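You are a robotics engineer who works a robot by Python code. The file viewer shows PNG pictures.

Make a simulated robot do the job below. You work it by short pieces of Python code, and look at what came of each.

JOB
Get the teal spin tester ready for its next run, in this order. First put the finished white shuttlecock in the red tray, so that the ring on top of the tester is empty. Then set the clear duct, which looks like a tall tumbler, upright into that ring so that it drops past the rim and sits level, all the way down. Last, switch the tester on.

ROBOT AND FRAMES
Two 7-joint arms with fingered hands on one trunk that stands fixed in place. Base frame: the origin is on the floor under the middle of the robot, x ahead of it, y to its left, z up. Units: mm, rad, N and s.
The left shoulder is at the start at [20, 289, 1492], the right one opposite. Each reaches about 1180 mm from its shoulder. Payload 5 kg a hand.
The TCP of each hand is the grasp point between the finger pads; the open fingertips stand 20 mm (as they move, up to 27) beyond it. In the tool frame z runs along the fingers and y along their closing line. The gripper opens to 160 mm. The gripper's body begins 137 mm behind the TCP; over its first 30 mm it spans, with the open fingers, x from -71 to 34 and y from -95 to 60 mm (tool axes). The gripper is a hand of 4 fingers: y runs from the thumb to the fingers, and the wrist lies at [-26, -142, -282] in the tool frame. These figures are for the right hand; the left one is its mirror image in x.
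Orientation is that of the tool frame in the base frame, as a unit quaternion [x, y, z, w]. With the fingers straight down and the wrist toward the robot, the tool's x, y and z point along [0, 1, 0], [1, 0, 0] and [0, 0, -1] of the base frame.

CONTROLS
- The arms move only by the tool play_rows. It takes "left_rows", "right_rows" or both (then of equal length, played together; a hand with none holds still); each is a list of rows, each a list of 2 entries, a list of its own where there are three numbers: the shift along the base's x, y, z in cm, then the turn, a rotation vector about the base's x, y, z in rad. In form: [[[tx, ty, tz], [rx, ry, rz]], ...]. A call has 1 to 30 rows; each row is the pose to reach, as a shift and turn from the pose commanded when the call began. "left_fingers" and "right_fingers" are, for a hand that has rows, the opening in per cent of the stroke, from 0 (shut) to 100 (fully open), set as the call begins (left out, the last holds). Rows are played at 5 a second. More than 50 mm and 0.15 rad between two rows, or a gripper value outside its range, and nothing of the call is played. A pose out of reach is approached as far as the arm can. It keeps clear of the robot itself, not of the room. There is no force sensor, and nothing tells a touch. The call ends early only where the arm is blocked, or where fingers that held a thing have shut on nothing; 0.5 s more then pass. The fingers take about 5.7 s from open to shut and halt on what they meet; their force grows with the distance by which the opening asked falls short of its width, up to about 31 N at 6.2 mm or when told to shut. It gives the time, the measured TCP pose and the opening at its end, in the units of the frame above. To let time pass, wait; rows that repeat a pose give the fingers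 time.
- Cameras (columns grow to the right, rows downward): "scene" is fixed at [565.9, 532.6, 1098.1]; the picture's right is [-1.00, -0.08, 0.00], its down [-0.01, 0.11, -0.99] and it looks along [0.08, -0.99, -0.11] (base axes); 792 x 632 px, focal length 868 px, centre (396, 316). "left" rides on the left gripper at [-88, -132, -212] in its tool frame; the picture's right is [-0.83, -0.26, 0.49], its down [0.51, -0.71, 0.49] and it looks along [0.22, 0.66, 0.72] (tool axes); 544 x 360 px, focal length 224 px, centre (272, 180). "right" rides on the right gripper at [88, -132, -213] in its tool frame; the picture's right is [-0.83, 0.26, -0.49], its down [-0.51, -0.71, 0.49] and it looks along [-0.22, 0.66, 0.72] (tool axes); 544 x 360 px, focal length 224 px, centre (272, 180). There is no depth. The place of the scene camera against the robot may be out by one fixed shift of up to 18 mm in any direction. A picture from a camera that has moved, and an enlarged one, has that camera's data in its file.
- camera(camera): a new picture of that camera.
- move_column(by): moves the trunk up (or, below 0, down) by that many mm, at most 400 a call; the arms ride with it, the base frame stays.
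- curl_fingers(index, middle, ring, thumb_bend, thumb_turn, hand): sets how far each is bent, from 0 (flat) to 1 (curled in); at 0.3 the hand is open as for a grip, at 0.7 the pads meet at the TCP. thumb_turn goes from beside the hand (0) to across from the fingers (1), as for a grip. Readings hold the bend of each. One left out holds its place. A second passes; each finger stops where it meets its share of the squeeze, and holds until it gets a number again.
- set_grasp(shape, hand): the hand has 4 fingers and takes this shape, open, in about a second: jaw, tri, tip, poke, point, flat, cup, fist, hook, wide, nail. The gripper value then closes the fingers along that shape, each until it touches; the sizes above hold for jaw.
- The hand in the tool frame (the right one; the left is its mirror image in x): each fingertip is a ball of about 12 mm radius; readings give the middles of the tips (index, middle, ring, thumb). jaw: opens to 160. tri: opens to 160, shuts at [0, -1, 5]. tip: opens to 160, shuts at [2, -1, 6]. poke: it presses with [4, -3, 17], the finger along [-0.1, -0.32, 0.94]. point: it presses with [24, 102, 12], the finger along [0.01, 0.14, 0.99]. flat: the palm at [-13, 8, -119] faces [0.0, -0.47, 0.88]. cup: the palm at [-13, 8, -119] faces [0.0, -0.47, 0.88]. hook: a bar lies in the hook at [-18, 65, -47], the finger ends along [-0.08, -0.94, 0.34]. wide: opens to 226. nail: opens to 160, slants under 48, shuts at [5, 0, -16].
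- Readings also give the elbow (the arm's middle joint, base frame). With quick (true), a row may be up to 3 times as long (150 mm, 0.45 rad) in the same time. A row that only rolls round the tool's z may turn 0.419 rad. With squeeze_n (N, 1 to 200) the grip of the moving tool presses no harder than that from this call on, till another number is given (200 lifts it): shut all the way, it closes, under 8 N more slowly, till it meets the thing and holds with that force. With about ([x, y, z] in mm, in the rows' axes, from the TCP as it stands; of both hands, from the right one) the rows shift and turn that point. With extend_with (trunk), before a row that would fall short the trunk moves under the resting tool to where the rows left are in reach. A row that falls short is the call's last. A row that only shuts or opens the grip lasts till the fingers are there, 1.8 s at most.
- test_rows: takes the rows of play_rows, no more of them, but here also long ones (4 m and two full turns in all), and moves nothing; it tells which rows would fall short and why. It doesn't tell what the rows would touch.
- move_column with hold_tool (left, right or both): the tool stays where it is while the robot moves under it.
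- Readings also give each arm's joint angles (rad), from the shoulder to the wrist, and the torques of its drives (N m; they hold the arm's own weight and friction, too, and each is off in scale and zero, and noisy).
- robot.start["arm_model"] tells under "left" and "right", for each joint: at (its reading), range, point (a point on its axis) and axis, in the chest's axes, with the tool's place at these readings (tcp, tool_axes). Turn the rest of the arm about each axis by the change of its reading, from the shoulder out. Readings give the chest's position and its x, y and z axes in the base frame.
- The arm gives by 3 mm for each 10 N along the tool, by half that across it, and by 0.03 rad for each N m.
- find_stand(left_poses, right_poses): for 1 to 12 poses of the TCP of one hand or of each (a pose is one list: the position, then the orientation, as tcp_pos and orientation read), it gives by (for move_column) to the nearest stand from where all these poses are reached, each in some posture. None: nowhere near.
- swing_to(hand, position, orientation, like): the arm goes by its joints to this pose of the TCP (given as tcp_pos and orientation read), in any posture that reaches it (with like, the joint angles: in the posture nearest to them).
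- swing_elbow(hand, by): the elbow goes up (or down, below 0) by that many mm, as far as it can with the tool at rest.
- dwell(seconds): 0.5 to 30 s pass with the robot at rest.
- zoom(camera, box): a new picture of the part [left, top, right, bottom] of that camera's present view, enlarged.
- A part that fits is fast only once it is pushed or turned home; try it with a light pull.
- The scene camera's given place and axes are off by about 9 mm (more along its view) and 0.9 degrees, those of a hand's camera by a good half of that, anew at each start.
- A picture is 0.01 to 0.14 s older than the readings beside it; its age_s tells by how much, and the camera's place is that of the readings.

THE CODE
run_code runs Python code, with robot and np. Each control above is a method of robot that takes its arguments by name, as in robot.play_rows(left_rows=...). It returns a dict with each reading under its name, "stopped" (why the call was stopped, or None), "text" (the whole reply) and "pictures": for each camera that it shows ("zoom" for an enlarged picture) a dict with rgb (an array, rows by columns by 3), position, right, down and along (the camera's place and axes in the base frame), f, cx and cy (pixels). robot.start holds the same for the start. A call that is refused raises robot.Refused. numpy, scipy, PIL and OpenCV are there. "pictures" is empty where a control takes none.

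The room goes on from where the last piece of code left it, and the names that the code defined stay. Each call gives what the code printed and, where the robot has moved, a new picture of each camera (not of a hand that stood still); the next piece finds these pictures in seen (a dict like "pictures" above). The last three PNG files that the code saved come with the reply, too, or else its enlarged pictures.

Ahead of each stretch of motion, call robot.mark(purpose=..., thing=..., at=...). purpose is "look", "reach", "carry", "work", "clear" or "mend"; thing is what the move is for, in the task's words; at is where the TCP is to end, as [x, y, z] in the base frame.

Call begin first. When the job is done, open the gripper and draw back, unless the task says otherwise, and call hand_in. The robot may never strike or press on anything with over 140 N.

Request:
begin()

```text
The code runs in /workdir/runs/start0.
clock: 0.0
left_tcp_pos: [638.3, 56.6, 1138.3]
left_orientation: [0.708, 0.707, 0.0, 0.0]
left_grip_width: 159.5
left_shape: jaw
left_bend: [0.3, 0.3, 0.3, 0.3, 0.97]
left_fingertips: [[-10.7, 91.1, 5.5], [18.7, 92.0, 5.9], [47.4, 92.9, 0.1], [-0.3, -92.5, 2.7]]
left_joint angles: [2.398, -0.152, 0.393, 2.033, 0.939, 0.449, -0.668]
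left_joint torques: [44.64, 7.73, 5.86, -13.48, -0.89, 3.33, 0.09]
left_elbow: [340.2, 207.1, 1794.5]
right_tcp_pos: [423.5, -426.8, 1074.3]
right_orientation: [0.707, 0.707, 0.0, -0.001]
right_grip_width: 159.5
right_shape: jaw
right_bend: [0.3, 0.3, 0.3, 0.3, 0.97]
right_fingertips: [[10.6, 90.9, 4.8], [-18.7, 92.3, 5.7], [-48.3, 93.3, 0.7], [0.1, -93.0, 3.7]]
right_joint angles: [2.337, 0.264, -0.459, 2.529, -0.55, 0.913, 0.042]
right_joint torques: [34.78, -1.49, -3.76, 2.91, 0.57, 4.8, 0.13]
right_elbow: [352.1, -419.2, 1765.4]
trunk travel left (down, up): [-493.0, 197.0]
chest position: [9.6, -5.1, 1490.5]
chest axes: [[1.0, -0.0002, -0.0066], [0.0002, 1.0, 0.0023], [0.0066, -0.0023, 1.0]]
at 0 s; pictures: scene, right, left
```

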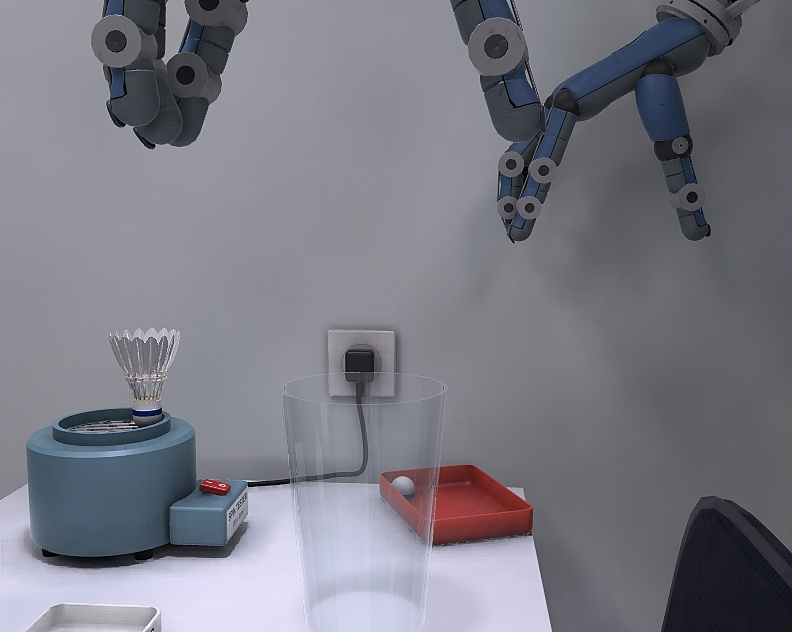

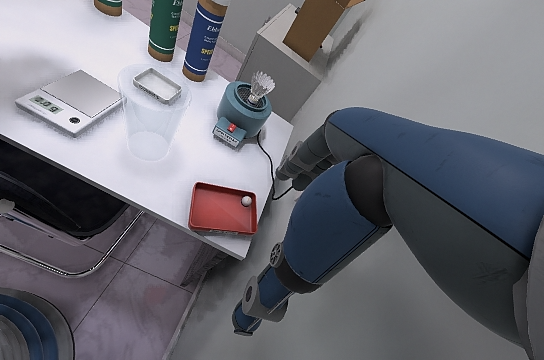

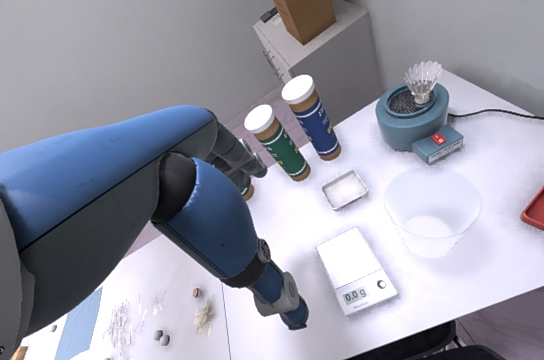

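```python
import numpy as np, json
from PIL import Image
print(robot.start.keys())
for k,p in robot.start['pictures'].items():
    print(k,{a:(np.round(b,4).tolist() if a!='rgb' else b.shape) for a,b in p.items()})
print(robot.start['arm_model'])
S0=robot.start['pictures']
z1=robot.zoom(camera='scene',box=[10,310,280,580])['pictures']['zoom']
z2=robot.zoom(camera='scene',box=[250,350,560,632])['pictures']['zoom']
z3=robot.zoom(camera='right',box=[100,40,300,240])['pictures']['zoom']
print({a:(np.round(b,4).tolist() if a!='rgb' else b.shape) for a,b in z1.items()})
```

```text
dict_keys(['stopped', 'text', 'clock', 'left_tcp_pos', 'left_orientation', 'left_grip_width', 'left_shape', 'left_bend', 'left_fingertips', 'left_joint angles', 'left_joint torques', 'left_elbow', 'right_tcp_pos', 'right_orientation', 'right_grip_width', 'right_shape', 'right_bend', 'right_fingertips', 'right_joint angles', 'right_joint torques', 'right_elbow', 'trunk travel left (down, up)', 'chest position', 'chest axes', 'pictures', 'arm_model'])
scene {'position': [565.9, 532.6, 1098.1], 'right': [-0.9965, -0.0835, 0.0], 'down': [-0.0092, 0.1103, -0.9939], 'along': [0.083, -0.9904, -0.1107], 'f': 868.2, 'cx': 396.0, 'cy': 316.0, 'age_s': 0.066, 'rgb': (632, 792, 3)}
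right {'position': [291.1, -340.2, 1288.8], 'right': [0.2589, -0.8358, 0.4842], 'down': [-0.7108, -0.5042, -0.4904], 'along': [0.6541, -0.2172, -0.7246], 'f': 224.3, 'cx': 272.0, 'cy': 180.0, 'age_s': 0.029, 'rgb': (360, 544, 3)}
left {'position': [504.3, -31.7, 1350.8], 'right': [-0.2606, -0.834, -0.4864], 'down': [-0.7081, 0.5075, -0.4908], 'along': [0.6562, 0.2166, -0.7228], 'f': 224.3, 'cx': 272.0, 'cy': 180.0, 'age_s': 0.051, 'rgb': (360, 544, 3)}
{'left': {'at': [2.39808, -0.15202, 0.392, 2.03278, 0.93899, 0.44855, -0.66829], 'range': [[-1.15192, 2.96706], [-0.40143, 2.56563], [-2.56563, 2.56563], [0.03491, 2.51327], [-2.86234, 2.86234], [-2.00713, 2.00713], [-3.00197, 3.00197]], 'point': [[10.1, 211.7, 0.5], [10.1, 292.5, 0.3], [99.3, 272.4, 98.6], [329.6, 212.5, 304.9], [397.4, 165.9, 195.8], [476.5, 89.4, -62.4], [510.1, 89.2, -105.9]], 'axis': [[0.0, -1.0, 0.0023], [-0.7405, 0.0016, 0.672], [-0.6643, 0.1497, -0.7323], [0.3769, 0.9132, -0.1552], [-0.2818, 0.2727, 0.9199], [0.4894, -0.7838, 0.3823], [-0.6118, 0.0038, 0.791]], 'slides': [False, False, False, False, False, False, False], 'tcp': [622.4, 61.7, -342.4], 'tool_axes': [[0.001, 1.0, -0.0041], [0.9999, -0.0009, 0.0125], [0.0125, -0.0041, -0.9999]]}, 'right': {'at': [2.33752, 0.26337, -0.45885, 2.52863, -0.54908, 0.91281, 0.04154], 'range': [[-1.15192, 2.96706], [-0.40143, 2.56563], [-2.56563, 2.56563], [0.03491, 2.51327], [-2.86234, 2.86234], [-2.00713, 2.00713], [-3.00197, 3.00197]], 'point': [[10.1, -204.8, 1.5], [10.1, -285.6, 1.7], [102.8, -320.3, 92.2], [338.0, -416.2, 278.5], [333.8, -438.2, 143.8], [263.0, -448.1, -127.6], [296.5, -448.2, -171.2]], 'axis': [[0.0, -1.0, 0.0023], [0.6985, -0.0017, -0.7156], [0.691, -0.2587, 0.675], [0.4764, 0.8653, -0.1559], [-0.2524, -0.0353, -0.967], [0.0332, -0.9991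, 0.0278], [0.6108, -0.0018, -0.7918]], 'slides': [False, False, False, False, False, False, False], 'tcp': [408.5, -422.3, -408.0], 'tool_axes': [[-0.0002, 1.0, -0.0025], [0.9999, 0.0003, 0.0112], [0.0112, -0.0024, -0.9999]]}}
{'position': [565.9, 532.6, 1098.1], 'right': [-0.9965, -0.0835, 0.0], 'down': [-0.0092, 0.1103, -0.9939], 'along': [0.083, -0.9904, -0.1107], 'f': 2032.2, 'cx': 926.9, 'cy': 14.0, 'age_s': 0.066, 'rgb': (632, 792, 3)}
at 0 s; pictures: 002_zoom.png, 003_zoom.png, 004_zoom.png
```

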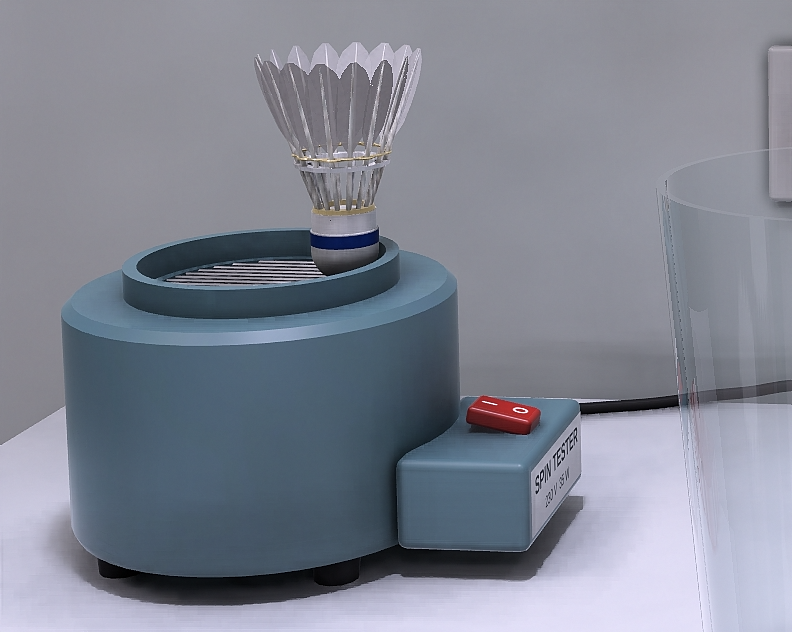

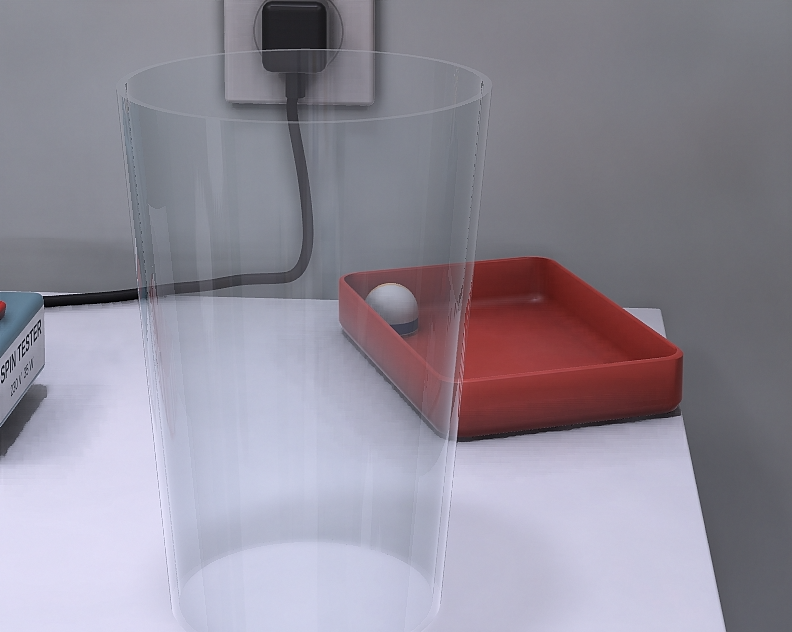

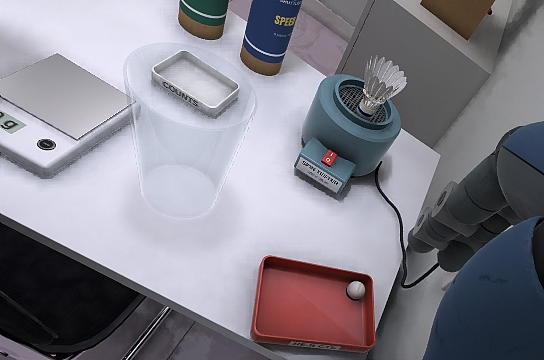

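```python
def Z(cam,box,name=None):
    p=robot.zoom(camera=cam,box=box)['pictures']['zoom']
    if name: 
        im=Image.fromarray(p['rgb'].astype('uint8'))
        if cam!='scene': im=im.resize((im.width*2,im.height*2),Image.LANCZOS)
        im.save(name)
    return p
zl1=Z('left',[350,45,501,175],'a.png')
zr1=Z('right',[180,55,316,155],'b.png')
zl2=Z('left',[360,160,526,270],'c.png')
for p in (zl1,zr1,zl2): print(p['f'],p['cx'],p['cy'])
```

```text
621.3 -153.1 373.8
807.6 358.4 450.0
734.2 -287.6 65.5
at 0 s; pictures: a.png, b.png, c.png
```

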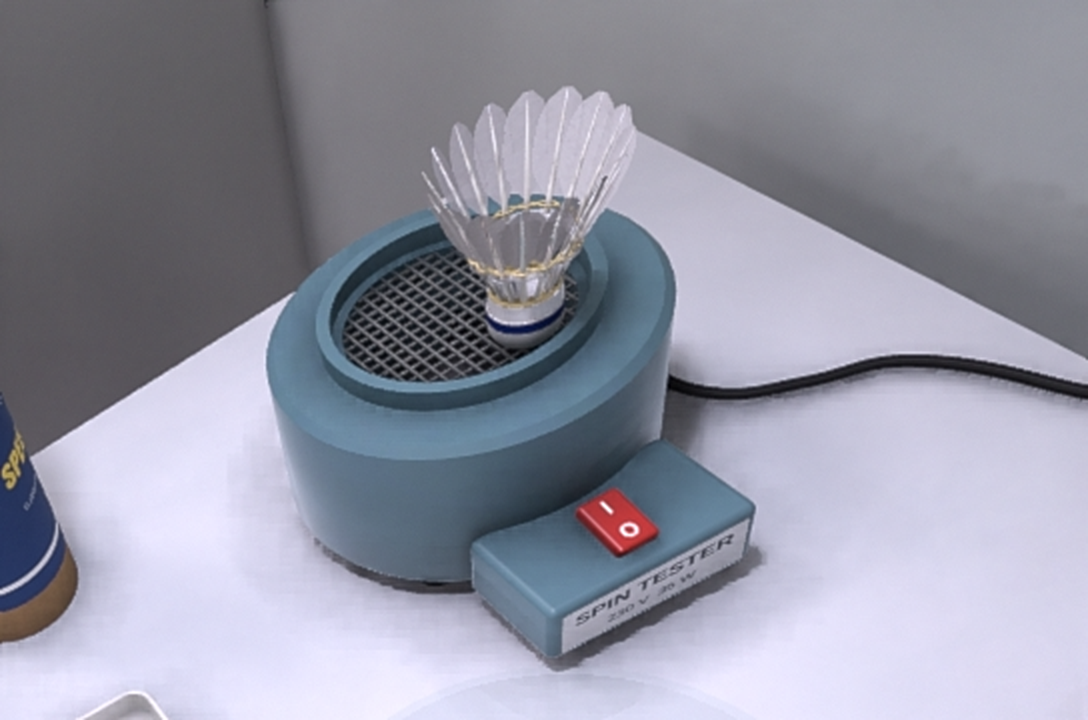

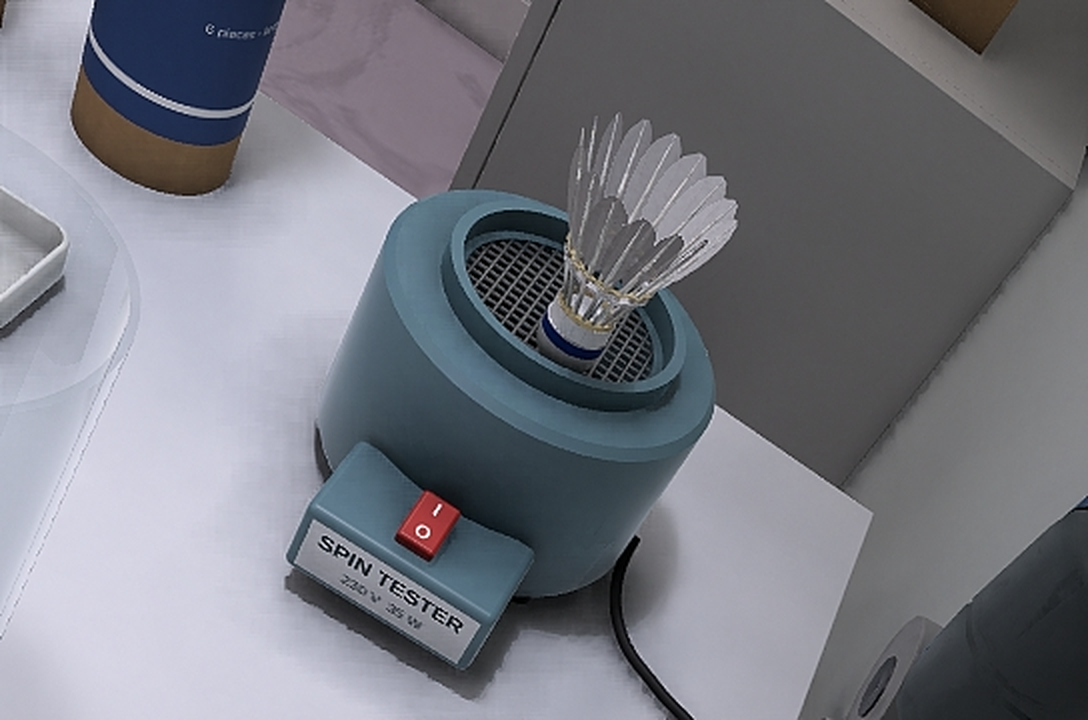

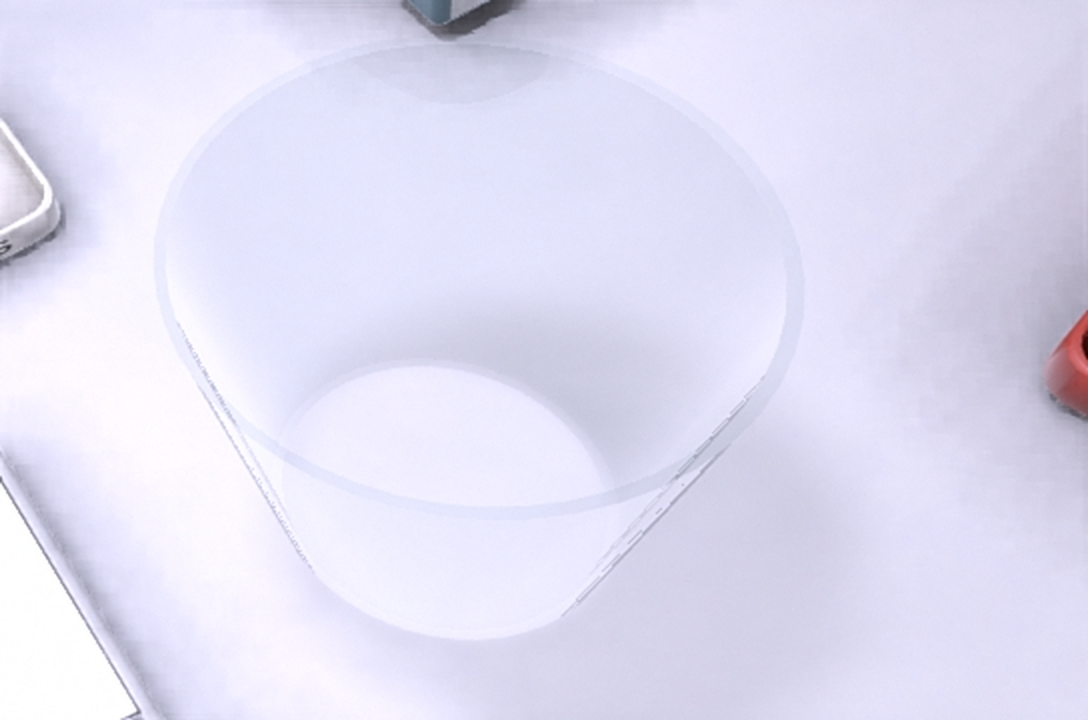

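```python
zs_sw=Z('scene',[150,455,282,560],'a.png')
zs_tray=Z('scene',[370,440,558,590],'b.png')
zr_tray=Z('right',[170,170,306,260],'c.png')
for p in (zs_sw,zs_tray,zr_tray): print(p['f'],p['cx'],p['cy'])
```

```text
5209.2 1476.0 -833.0
3657.5 109.5 -522.3
897.4 408.0 40.0
at 0 s; pictures: a.png, b.png, c.png
```

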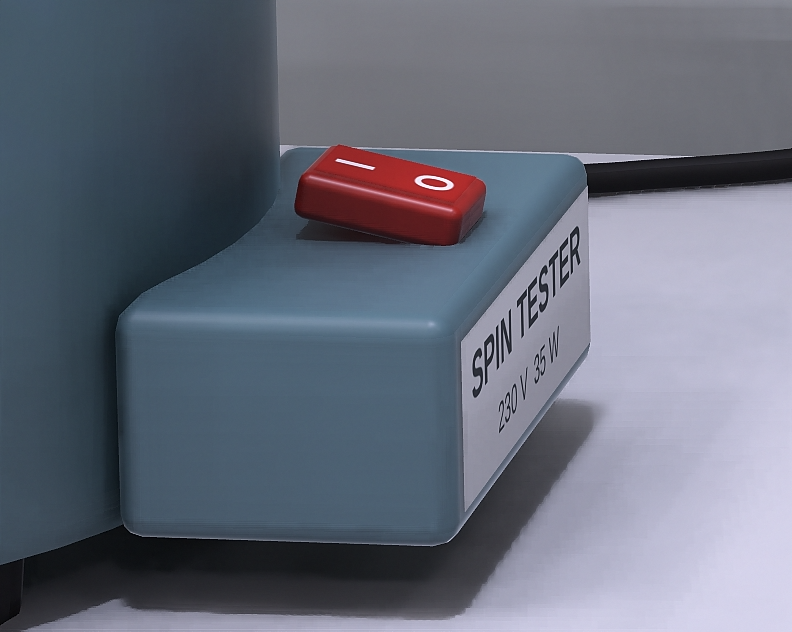

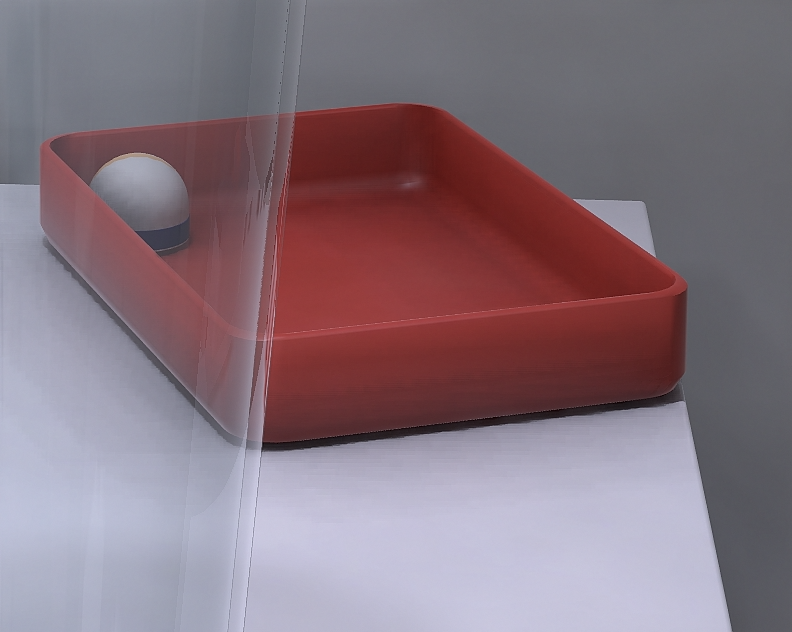

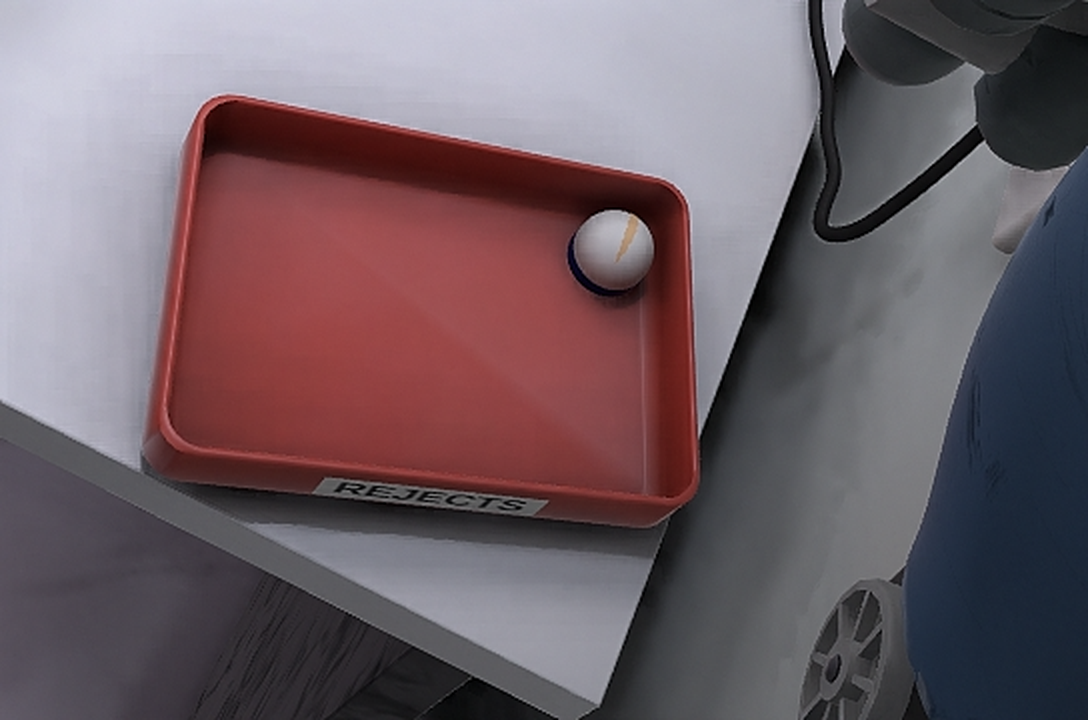

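```python
from scipy.spatial.transform import Rotation as Rot
from scipy.optimize import least_squares
def camR(p): return np.array([p['right'],p['down'],p['along']],float).T
def ray(p,uv):
    d=camR(p)@np.array([(uv[0]-p['cx'])/p['f'],(uv[1]-p['cy'])/p['f'],1]); return np.array(p['position'],float),d/np.linalg.norm(d)
def proj(p,X):
    c=(np.atleast_2d(X)-np.array(p['position']))@camR(p)
    return np.c_[p['cx']+p['f']*c[:,0]/c[:,2],p['cy']+p['f']*c[:,1]/c[:,2]]
def tri(obs):
    A=np.zeros((3,3));b=np.zeros(3)
    for p,uv in obs:
        o,d=ray(p,uv);M=np.eye(3)-np.outer(d,d);A+=M;b+=M@o
    X=np.linalg.solve(A,b)
    return X,[round(float(np.linalg.norm(np.cross(X-ray(p,uv)[0],ray(p,uv)[1]))),1) for p,uv in obs]
def onz(p,uv,z):
    o,d=ray(p,uv);return o+d*(z-o[2])/d[2]
h=lambda a,b:(a/2,b/2)
PTS={
'O':[(zs_sw,(434,183)),(zl1,h(630,530)),(zr1,h(422.5,531))],
'I':[(zs_sw,(355,164)),(zl1,h(606.5,508)),(zr1,h(437,510))],
'lTL':[(zs_sw,(461,340)),(zl1,h(563,620)),(zr1,h(313,519))],
'lBL':[(zs_sw,(465,512)),(zl1,h(562,654)),(zr1,h(295,560))],
'lTR':[(zs_sw,(587,186)),(zl1,h(750,517)),(zr1,h(483,624))],
'lBR':[(zs_sw,(589,345)),(zl1,h(743,556)),(zr1,h(462,665))],
'tabc':[(zs_tray,(644,201)),(zr_tray,h(600,706))],
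'cork':[(zs_tray,(139,201)),(zr_tray,h(614,249))],
}
for k,o in PTS.items():
    X,r=tri(o);print(k,X.round(1),r, tri(o[1:])[0].round(1) if len(o)>2 else '')
st=robot.start
def tips(rd,hand):
    R=Rot.from_quat(rd[hand+'_orientation']).as_matrix()
    return np.array(rd[hand+'_tcp_pos'])+np.array(rd[hand+'_fingertips'])@R.T
for hd in('left','right'):
    print(hd,tips(st,hd).round(1),proj(S0['scene'],tips(st,hd)).round(1))
zs_lf=Z('scene',[80,20,268,170],'a.png')
zs_rf=Z('scene',[440,80,660,255],'b.png')
zs_rt=Z('scene',[620,140,765,255],'c.png')
for p in (zs_lf,zs_rf,zs_rt): print(proj(p,np.r_[tips(st,'left'),tips(st,'right')]).round(1).tolist())
```

```text
O [ 810.2 -301.8  824.1] [7.1, 6.8, 7.6] [ 823.2 -305.2  803.5]
I [ 823.6 -301.9  826.6] [7.5, 7.0, 8.0] [ 837.6 -305.4  805.4]
lTL [ 794.8 -262.2  811.2] [6.8, 7.0, 7.6] [ 807.7 -264.2  789.9]
lBL [ 795.4 -262.5  783.3] [5.8, 6.8, 6.7] [ 807.6 -264.3  762.8]
lTR [ 795.1 -342.1  811.5] [6.8, 7.4, 7.6] [ 808.7 -347.   789.7]
lBR [ 795.9 -343.6  782.5] [6.4, 7.5, 7.3] [ 809.6 -348.5  759.9]
tabc [ 496.  -498.8  773.9] [2.3, 2.3] 
cork [ 636.4 -445.2  785.6] [4.2, 4.2] 
left [[ 729.4   45.8 1132.8]
 [ 730.3   75.2 1132.4]
 [ 731.3  103.9 1138.2]
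 [ 545.8   56.4 1135.6]] [[180.2 157.7]
 [160.3 154.6]
 [137.9 138.6]
 [507.4 149. ]]
right [[ 514.4 -416.2 1069.4]
 [ 515.8 -445.5 1068.4]
 [ 516.8 -475.1 1073.4]
 [ 330.5 -426.7 1070.7]] [[516.8 246. ]
 [514.1 246.1]
 [511.9 241. ]
 [688.6 244.9]]
[[422.1, 580.1], [338.3, 567.0], [243.9, 499.6], [1800.7, 543.4], [1839.9, 952.2], [1828.5, 952.4], [1819.5, 930.9], [2564.0, 947.5]]
[[-935.3, 280.7], [-1006.8, 269.5], [-1087.5, 211.9], [242.8, 249.3], [276.3, 598.7], [266.6, 598.9], [258.9, 580.4], [895.1, 594.7]]
[[-2402.2, 98.6], [-2510.8, 81.7], [-2633.2, -5.7], [-614.8, 51.0], [-563.9, 581.1], [-578.7, 581.4], [-590.3, 553.4], [375.0, 575.0]]
at 0 s; pictures: a.png, b.png, c.png
```

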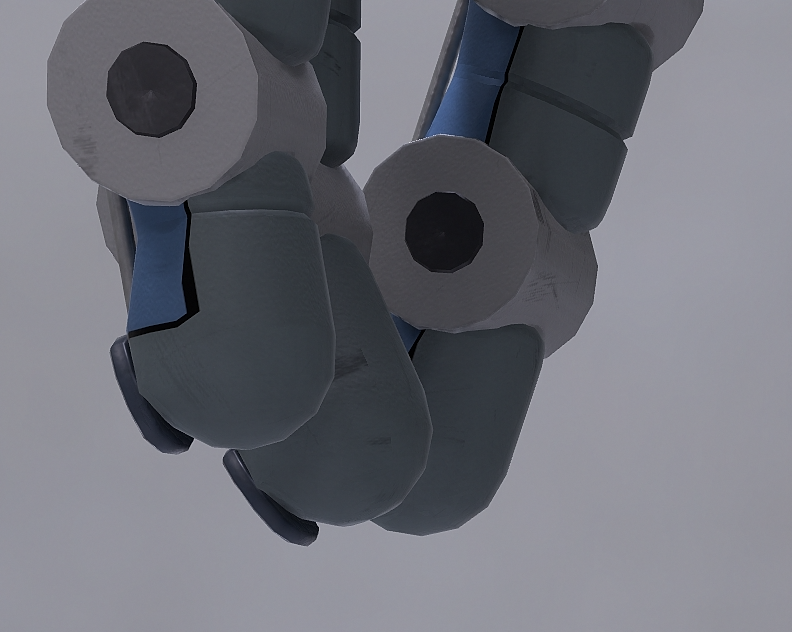

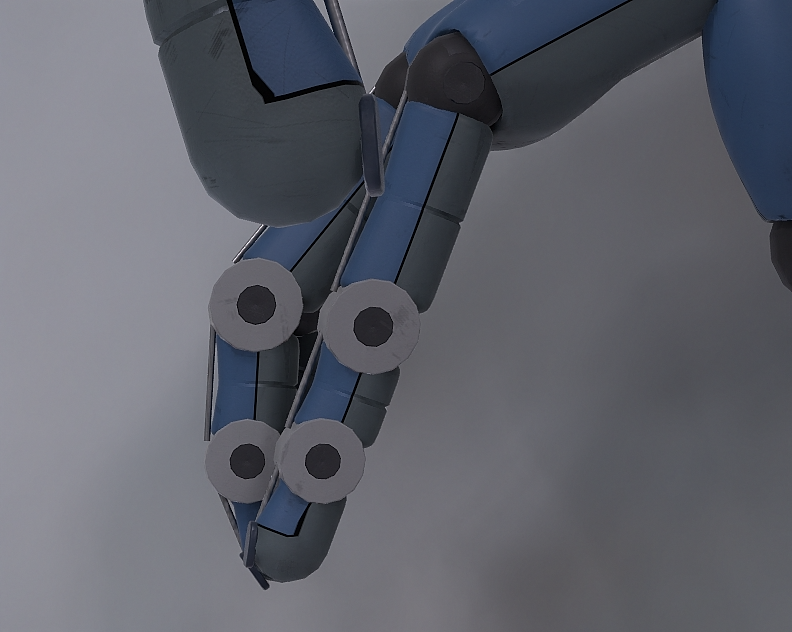

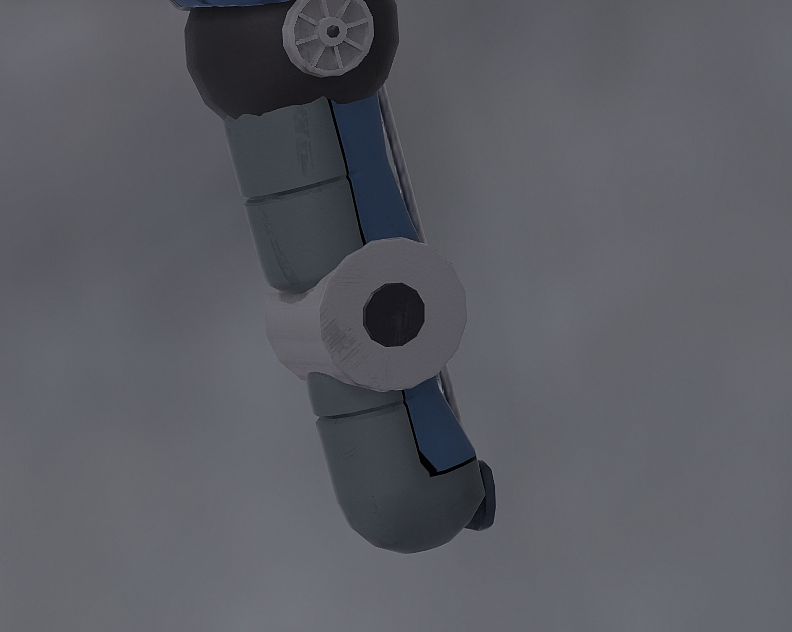

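```python
# tag pictures with camera name
for p in (zs_sw,zs_tray,zs_lf,zs_rf,zs_rt,z1,z2,S0['scene']): p['cam']='scene'
for p in (zl1,zl2,S0['left']): p['cam']='left'
for p in (zr1,zr_tray,z3,S0['right']): p['cam']='right'
def Z(cam,box,name=None):
    p=robot.zoom(camera=cam,box=box)['pictures']['zoom'];p['cam']=cam
    if name: 
        im=Image.fromarray(p['rgb'].astype('uint8'))
        if cam!='scene': im=im.resize((im.width*2,im.height*2),Image.LANCZOS)
        im.save(name)
    return p
CI={'scene':0,'left':1,'right':2}
CAL=np.zeros((3,6))
def cor(p,cal=None):
    c=(CAL if cal is None else cal)[CI[p['cam']]]
    R=camR(p);u,_,vt=np.linalg.svd(R);R=u@vt
    R2=R@Rot.from_rotvec(c[3:]).as_matrix()
    q=dict(p);q['position']=np.array(p['position'])+R@c[:3];q['right'],q['down'],q['along']=R2.T
    return q
tl,tr=tips(st,'left'),tips(st,'right')
KN=[(zs_lf,(237,352),tl[2]),(zs_lf,(337,432),tl[1]),(zs_lf,(425,447),tl[0]),(zs_rf,(278,138),tl[3]),(zs_rf,(289,540),tr[0]),(zs_rt,(410,480),tr[3])]
def rres(p,uv,X):
    c=(X-p['position'])@camR(p)
    return np.array([c[0]-(uv[0]-p['cx'])/p['f']*c[2],c[1]-(uv[1]-p['cy'])/p['f']*c[2]])
def bundle():
    global CAL,XP
    names=list(PTS)
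    x0=np.r_[CAL.ravel(),np.concatenate([tri([(cor(p),uv) for p,uv in PTS[n]])[0] for n in names])]
    sig=np.array([[10,10,12,.01,.01,.01],[3,3,4,.006,.006,.006],[3,3,4,.006,.006,.006]])
    def f(x):
        cal=x[:18].reshape(3,6);X=x[18:].reshape(-1,3);r=[(cal/sig).ravel()]
        for n,Xn in zip(names,X):
            for p,uv in PTS[n]: r.append(rres(cor(p,cal),uv,Xn)/0.7)
        for p,uv,Xk in KN: r.append(rres(cor(p,cal),uv,Xk)/1.5)
        return np.concatenate(r)
    s=least_squares(f,x0,x_scale='jac')
    CAL=s.x[:18].reshape(3,6);XP=dict(zip(names,s.x[18:].reshape(-1,3)))
    cov=np.linalg.inv(s.jac.T@s.jac);sd=np.sqrt(np.diag(cov))
    print('cost',s.cost);print(CAL.round(4))
    for i,n in enumerate(names): print(n,XP[n].round(1),sd[18+3*i:21+3*i].round(1),[rres(cor(p),uv,XP[n]).round(1).tolist() for p,uv in PTS[n]])
    print([rres(cor(p),uv,X).round(1).tolist() for p,uv,X in KN])
bundle()
zs_ring=Z('scene',[20,355,208,505],'a.png')
zs_sh=Z('scene',[80,320,218,430],'b.png')
zr_d=Z('right',[80,55,246,165],'c.png')
```

```text
cost 4.541748061070194
[[-3.69240e+00  1.18629e+01  1.13336e+01 -5.70000e-03  1.20000e-03
  -0.00000e+00]
 [ 1.20910e+00  7.60000e-03 -1.63800e+00  1.00000e-03  4.60000e-03
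   1.60000e-03]
 [-2.51600e-01 -1.21930e+00 -6.56400e-01  2.70000e-03 -2.50000e-03
  -1.80000e-03]]
O [ 812.7 -302.7  815.7] [2.1 3.9 2.8] [[0.2, 0.0], [-0.2, 0.1], [0.3, -0.1]]
I [ 826.1 -302.8  818.3] [2.2 4.  2.8] [[0.2, 0.3], [0.1, 0.1], [0.2, -0.4]]
lTL [ 797.2 -262.6  802.9] [2.1 3.8 2.8] [[0.2, 0.3], [0.1, -0.1], [0.0, -0.3]]
lBL [ 797.6 -262.8  775.1] [2.2 3.8 3. ] [[-0.2, -0.4], [-0.2, -0.2], [-0.3, 0.6]]
lTR [ 797.8 -343.5  802.7] [2.1 4.1 2.9] [[-0.2, -0.1], [0.1, 0.2], [0.0, -0.0]]
lBR [ 798.6 -344.9  773.6] [2.2 4.2 3. ] [[-0.4, -0.2], [0.2, -0.0], [-0.3, 0.2]]
tabc [ 501.5 -500.8  757.9] [1.9 4.4 2.5] [[0.1, 0.0], [0.1, -0.1]]
cork [ 642.2 -444.2  772.4] [1.8 4.2 2.6] [[0.1, 0.0], [0.0, -0.1]]
[[0.4, 0.3], [0.1, -0.0], [-0.2, 0.7], [-0.4, -0.6], [0.5, -0.7], [-0.3, 0.4]]
at 0 s; pictures: a.png, b.png, c.png
```

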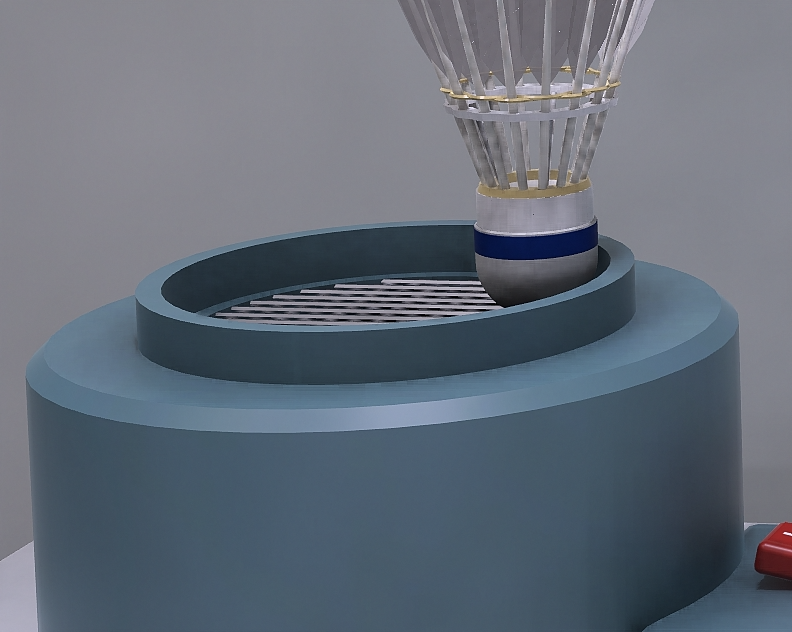

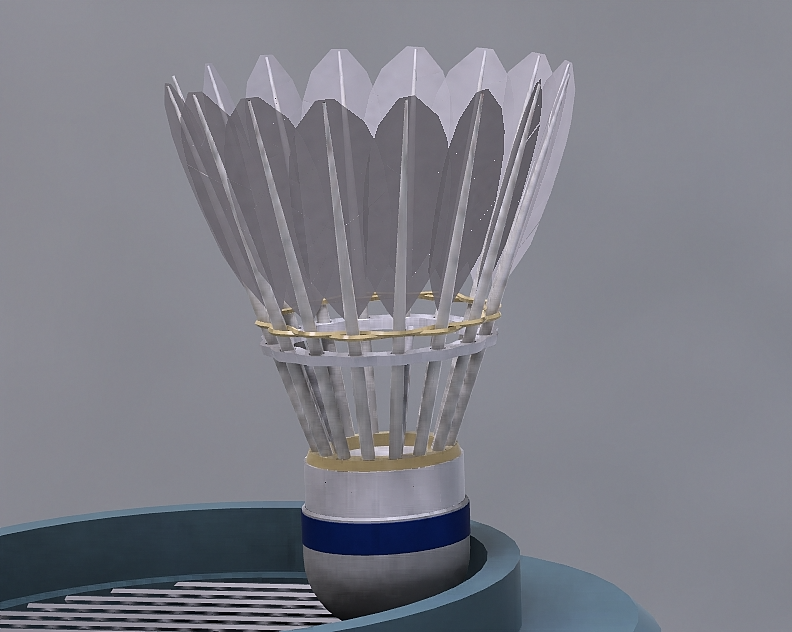

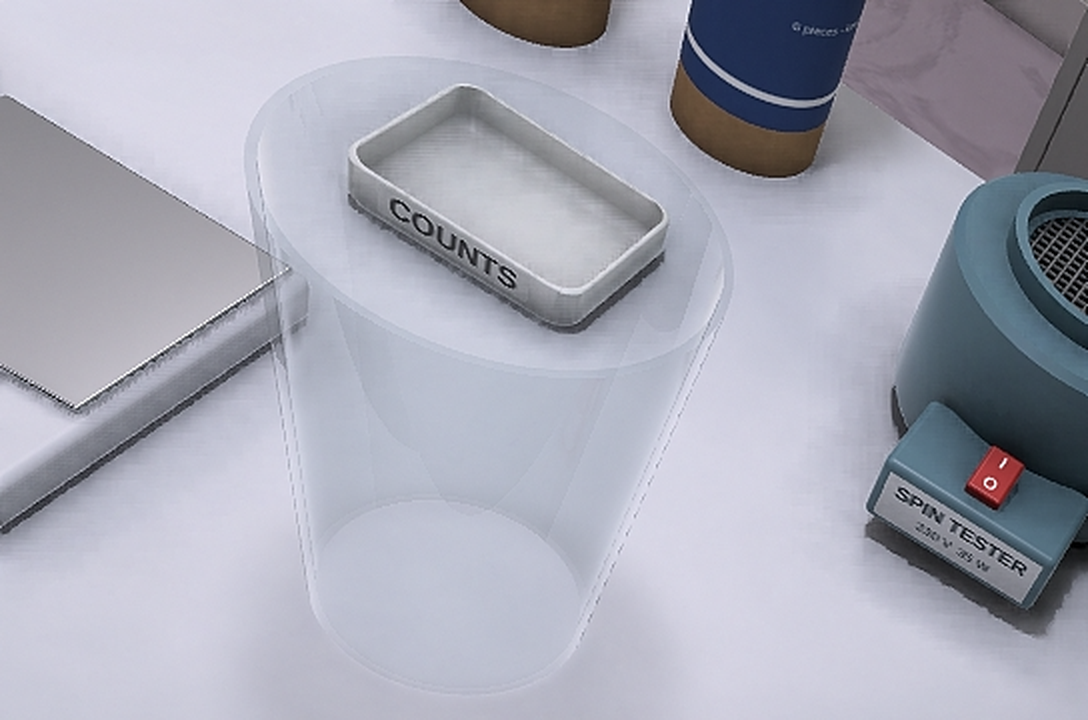

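```python
import cv2
def circ(c,r,n=720,nrm=None):
    t=np.linspace(0,2*np.pi,n);P=np.c_[r*np.cos(t),r*np.sin(t),0*t]
    if nrm is not None: P=Rot.align_vectors([nrm],[[0,0,1]])[0].apply(P)
    return P+np.array(c)
def cres(p,uv,x):
    # signed distance between ray and level circle, mm
    o,d=ray(p,uv);P=o+d*(x[2]-o[2])/d[2];v=P[:2]-x[:2];rr=np.linalg.norm(v)
    t=np.array([-v[1],v[0],0])/rr;n=np.cross(t,d);n/=np.linalg.norm(n)
    return (rr-x[3])*abs(n[:2]@v/rr)
def fitc(obs,x0):
    o2=[(cor(p),uv) for p,l in obs for uv in l]
    s=least_squares(lambda x:[cres(p,uv,x) for p,uv in o2],x0)
    return s.x,np.sqrt(np.mean(s.fun**2))
H=lambda l:[(a/2,b/2) for a,b in l]
CIR={
'ring_out':([(zs_ring,[(135,296),(635,265),(296,332),(400,220),(200,324),(500,316),(600,289),(250,237)]),(zl1,H([(316,320),(420,394),(608,266),(500,377),(380,240)])),(zr1,H([(450,240),(685,345),(620,393),(500,199),(520,345)]))],[915,-303,870,55]),
'ring_in':([(zs_ring,[(161,292),(611,266),(300,326),(400,226),(500,308)]),(zl1,H([(331,318),(420,381),(595,268),(380,252)])),(zr1,H([(463,245),(673,343),(620,383),(505,208)]))],[915,-303,870,50]),
'duct_top':([(z2,[(117,88),(492,85),(310,122),(300,48)]),(zl2,H([(154,255),(450,41),(804,290),(510,520),(300,470),(700,110),(240,110)])),(zr_d,H([(244,155),(390,55),(734,275),(580,378),(400,333),(600,122)]))],[650,-150,950,62]),
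'duct_bot':([(z2,[(300,538),(171,600),(441,595)]),(zl2,H([(470,640),(320,578),(420,358),(560,617)])),(zr_d,H([(465,695),(311,605),(575,645),(430,498)]))],[650,-150,760,48]),
'sh_top':([(zs_sh,[(165,84),(571,62),(325,100),(410,96),(339,49),(415,46),(250,97),(485,48)]),(zl1,H([(424,173),(456,123),(531,91),(570,86),(627,105),(490,104)])),(zr1,H([(596,117),(645,119),(701,155),(738,202),(611,196),(643,220),(678,235)]))],[880,-303,950,32]),
'sh_band':([(zs_sh,[(385,555),(302,543),(470,533)]),(zl1,H([(525,334),(488,318),(563,311)])),(zr1,H([(575,357),(542,324),(602,353)]))],[880,-303,870,13]),
}
CF={}
for k,(o,x0) in CIR.items():
    CF[k],e=fitc(o,x0);print(k,CF[k].round(1),round(e,2))
def overlay(p,curves,name,scale=None):
    s=scale or (1 if p['cam']=='scene' else 2)
    im=cv2.resize(p['rgb'].astype('uint8'),None,fx=s,fy=s,interpolation=cv2.INTER_LANCZOS4)
    q=cor(p)
    for i,C in enumerate(curves):
        col=[(255,0,0),(0,255,0),(255,255,0),(0,0,255),(255,0,255),(0,255,255)][i%6]
        for u in proj(q,C)*s:
            if abs(u).max()<5000: cv2.circle(im,(int(round(u[0])),int(round(u[1]))),1,col,-1)
    Image.fromarray(im).save(name)
cs=[circ(v[:3],v[3],60) for v in CF.values()]
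overlay(S0['scene'],cs,'a.png',2);overlay(zl1,cs,'b.png');overlay(zr_d,cs,'c.png')
for uv in [(212,95),(690,182),(700,503),(155,447)]: print('tray',onz(cor(zr_tray),h(*uv),785).round(1))
for uv in [(40,140),(425,102),(690,287),(235,338)]: print('tray s',onz(cor(zs_tray),uv,785).round(1))
print(onz(cor(zr1),h(873,515),759))
```

```text
ring_out [ 922.9 -303.1  880.5   56.2] 0.68
ring_in [ 936.1 -305.3  864.5   52. ] 7.17
duct_top [ 651.7 -151.6  948.8   65.2] 1.0
duct_bot [ 652.5 -152.4  758.3   48.5] 0.78
sh_top [ 815.9 -311.4  959.7   98.9] 10.38
sh_band [-340932.7  155317.6     887.1  375576.5] 4.05
tray [ 609.4 -303.4  785. ]
tray [ 674.5 -457.3  785. ]
tray [ 564.5 -500.9  785. ]
tray [ 499.9 -344.1  785. ]
tray s [ 670.7 -456.8  785. ]
tray s [ 564.3 -502.6  785. ]
tray s [ 500.3 -349.4  785. ]
tray s [ 609.3 -304.7  785. ]
[1095.82235511 -503.82208828  759.        ]
at 0 s; pictures: a.png, b.png, c.png
```

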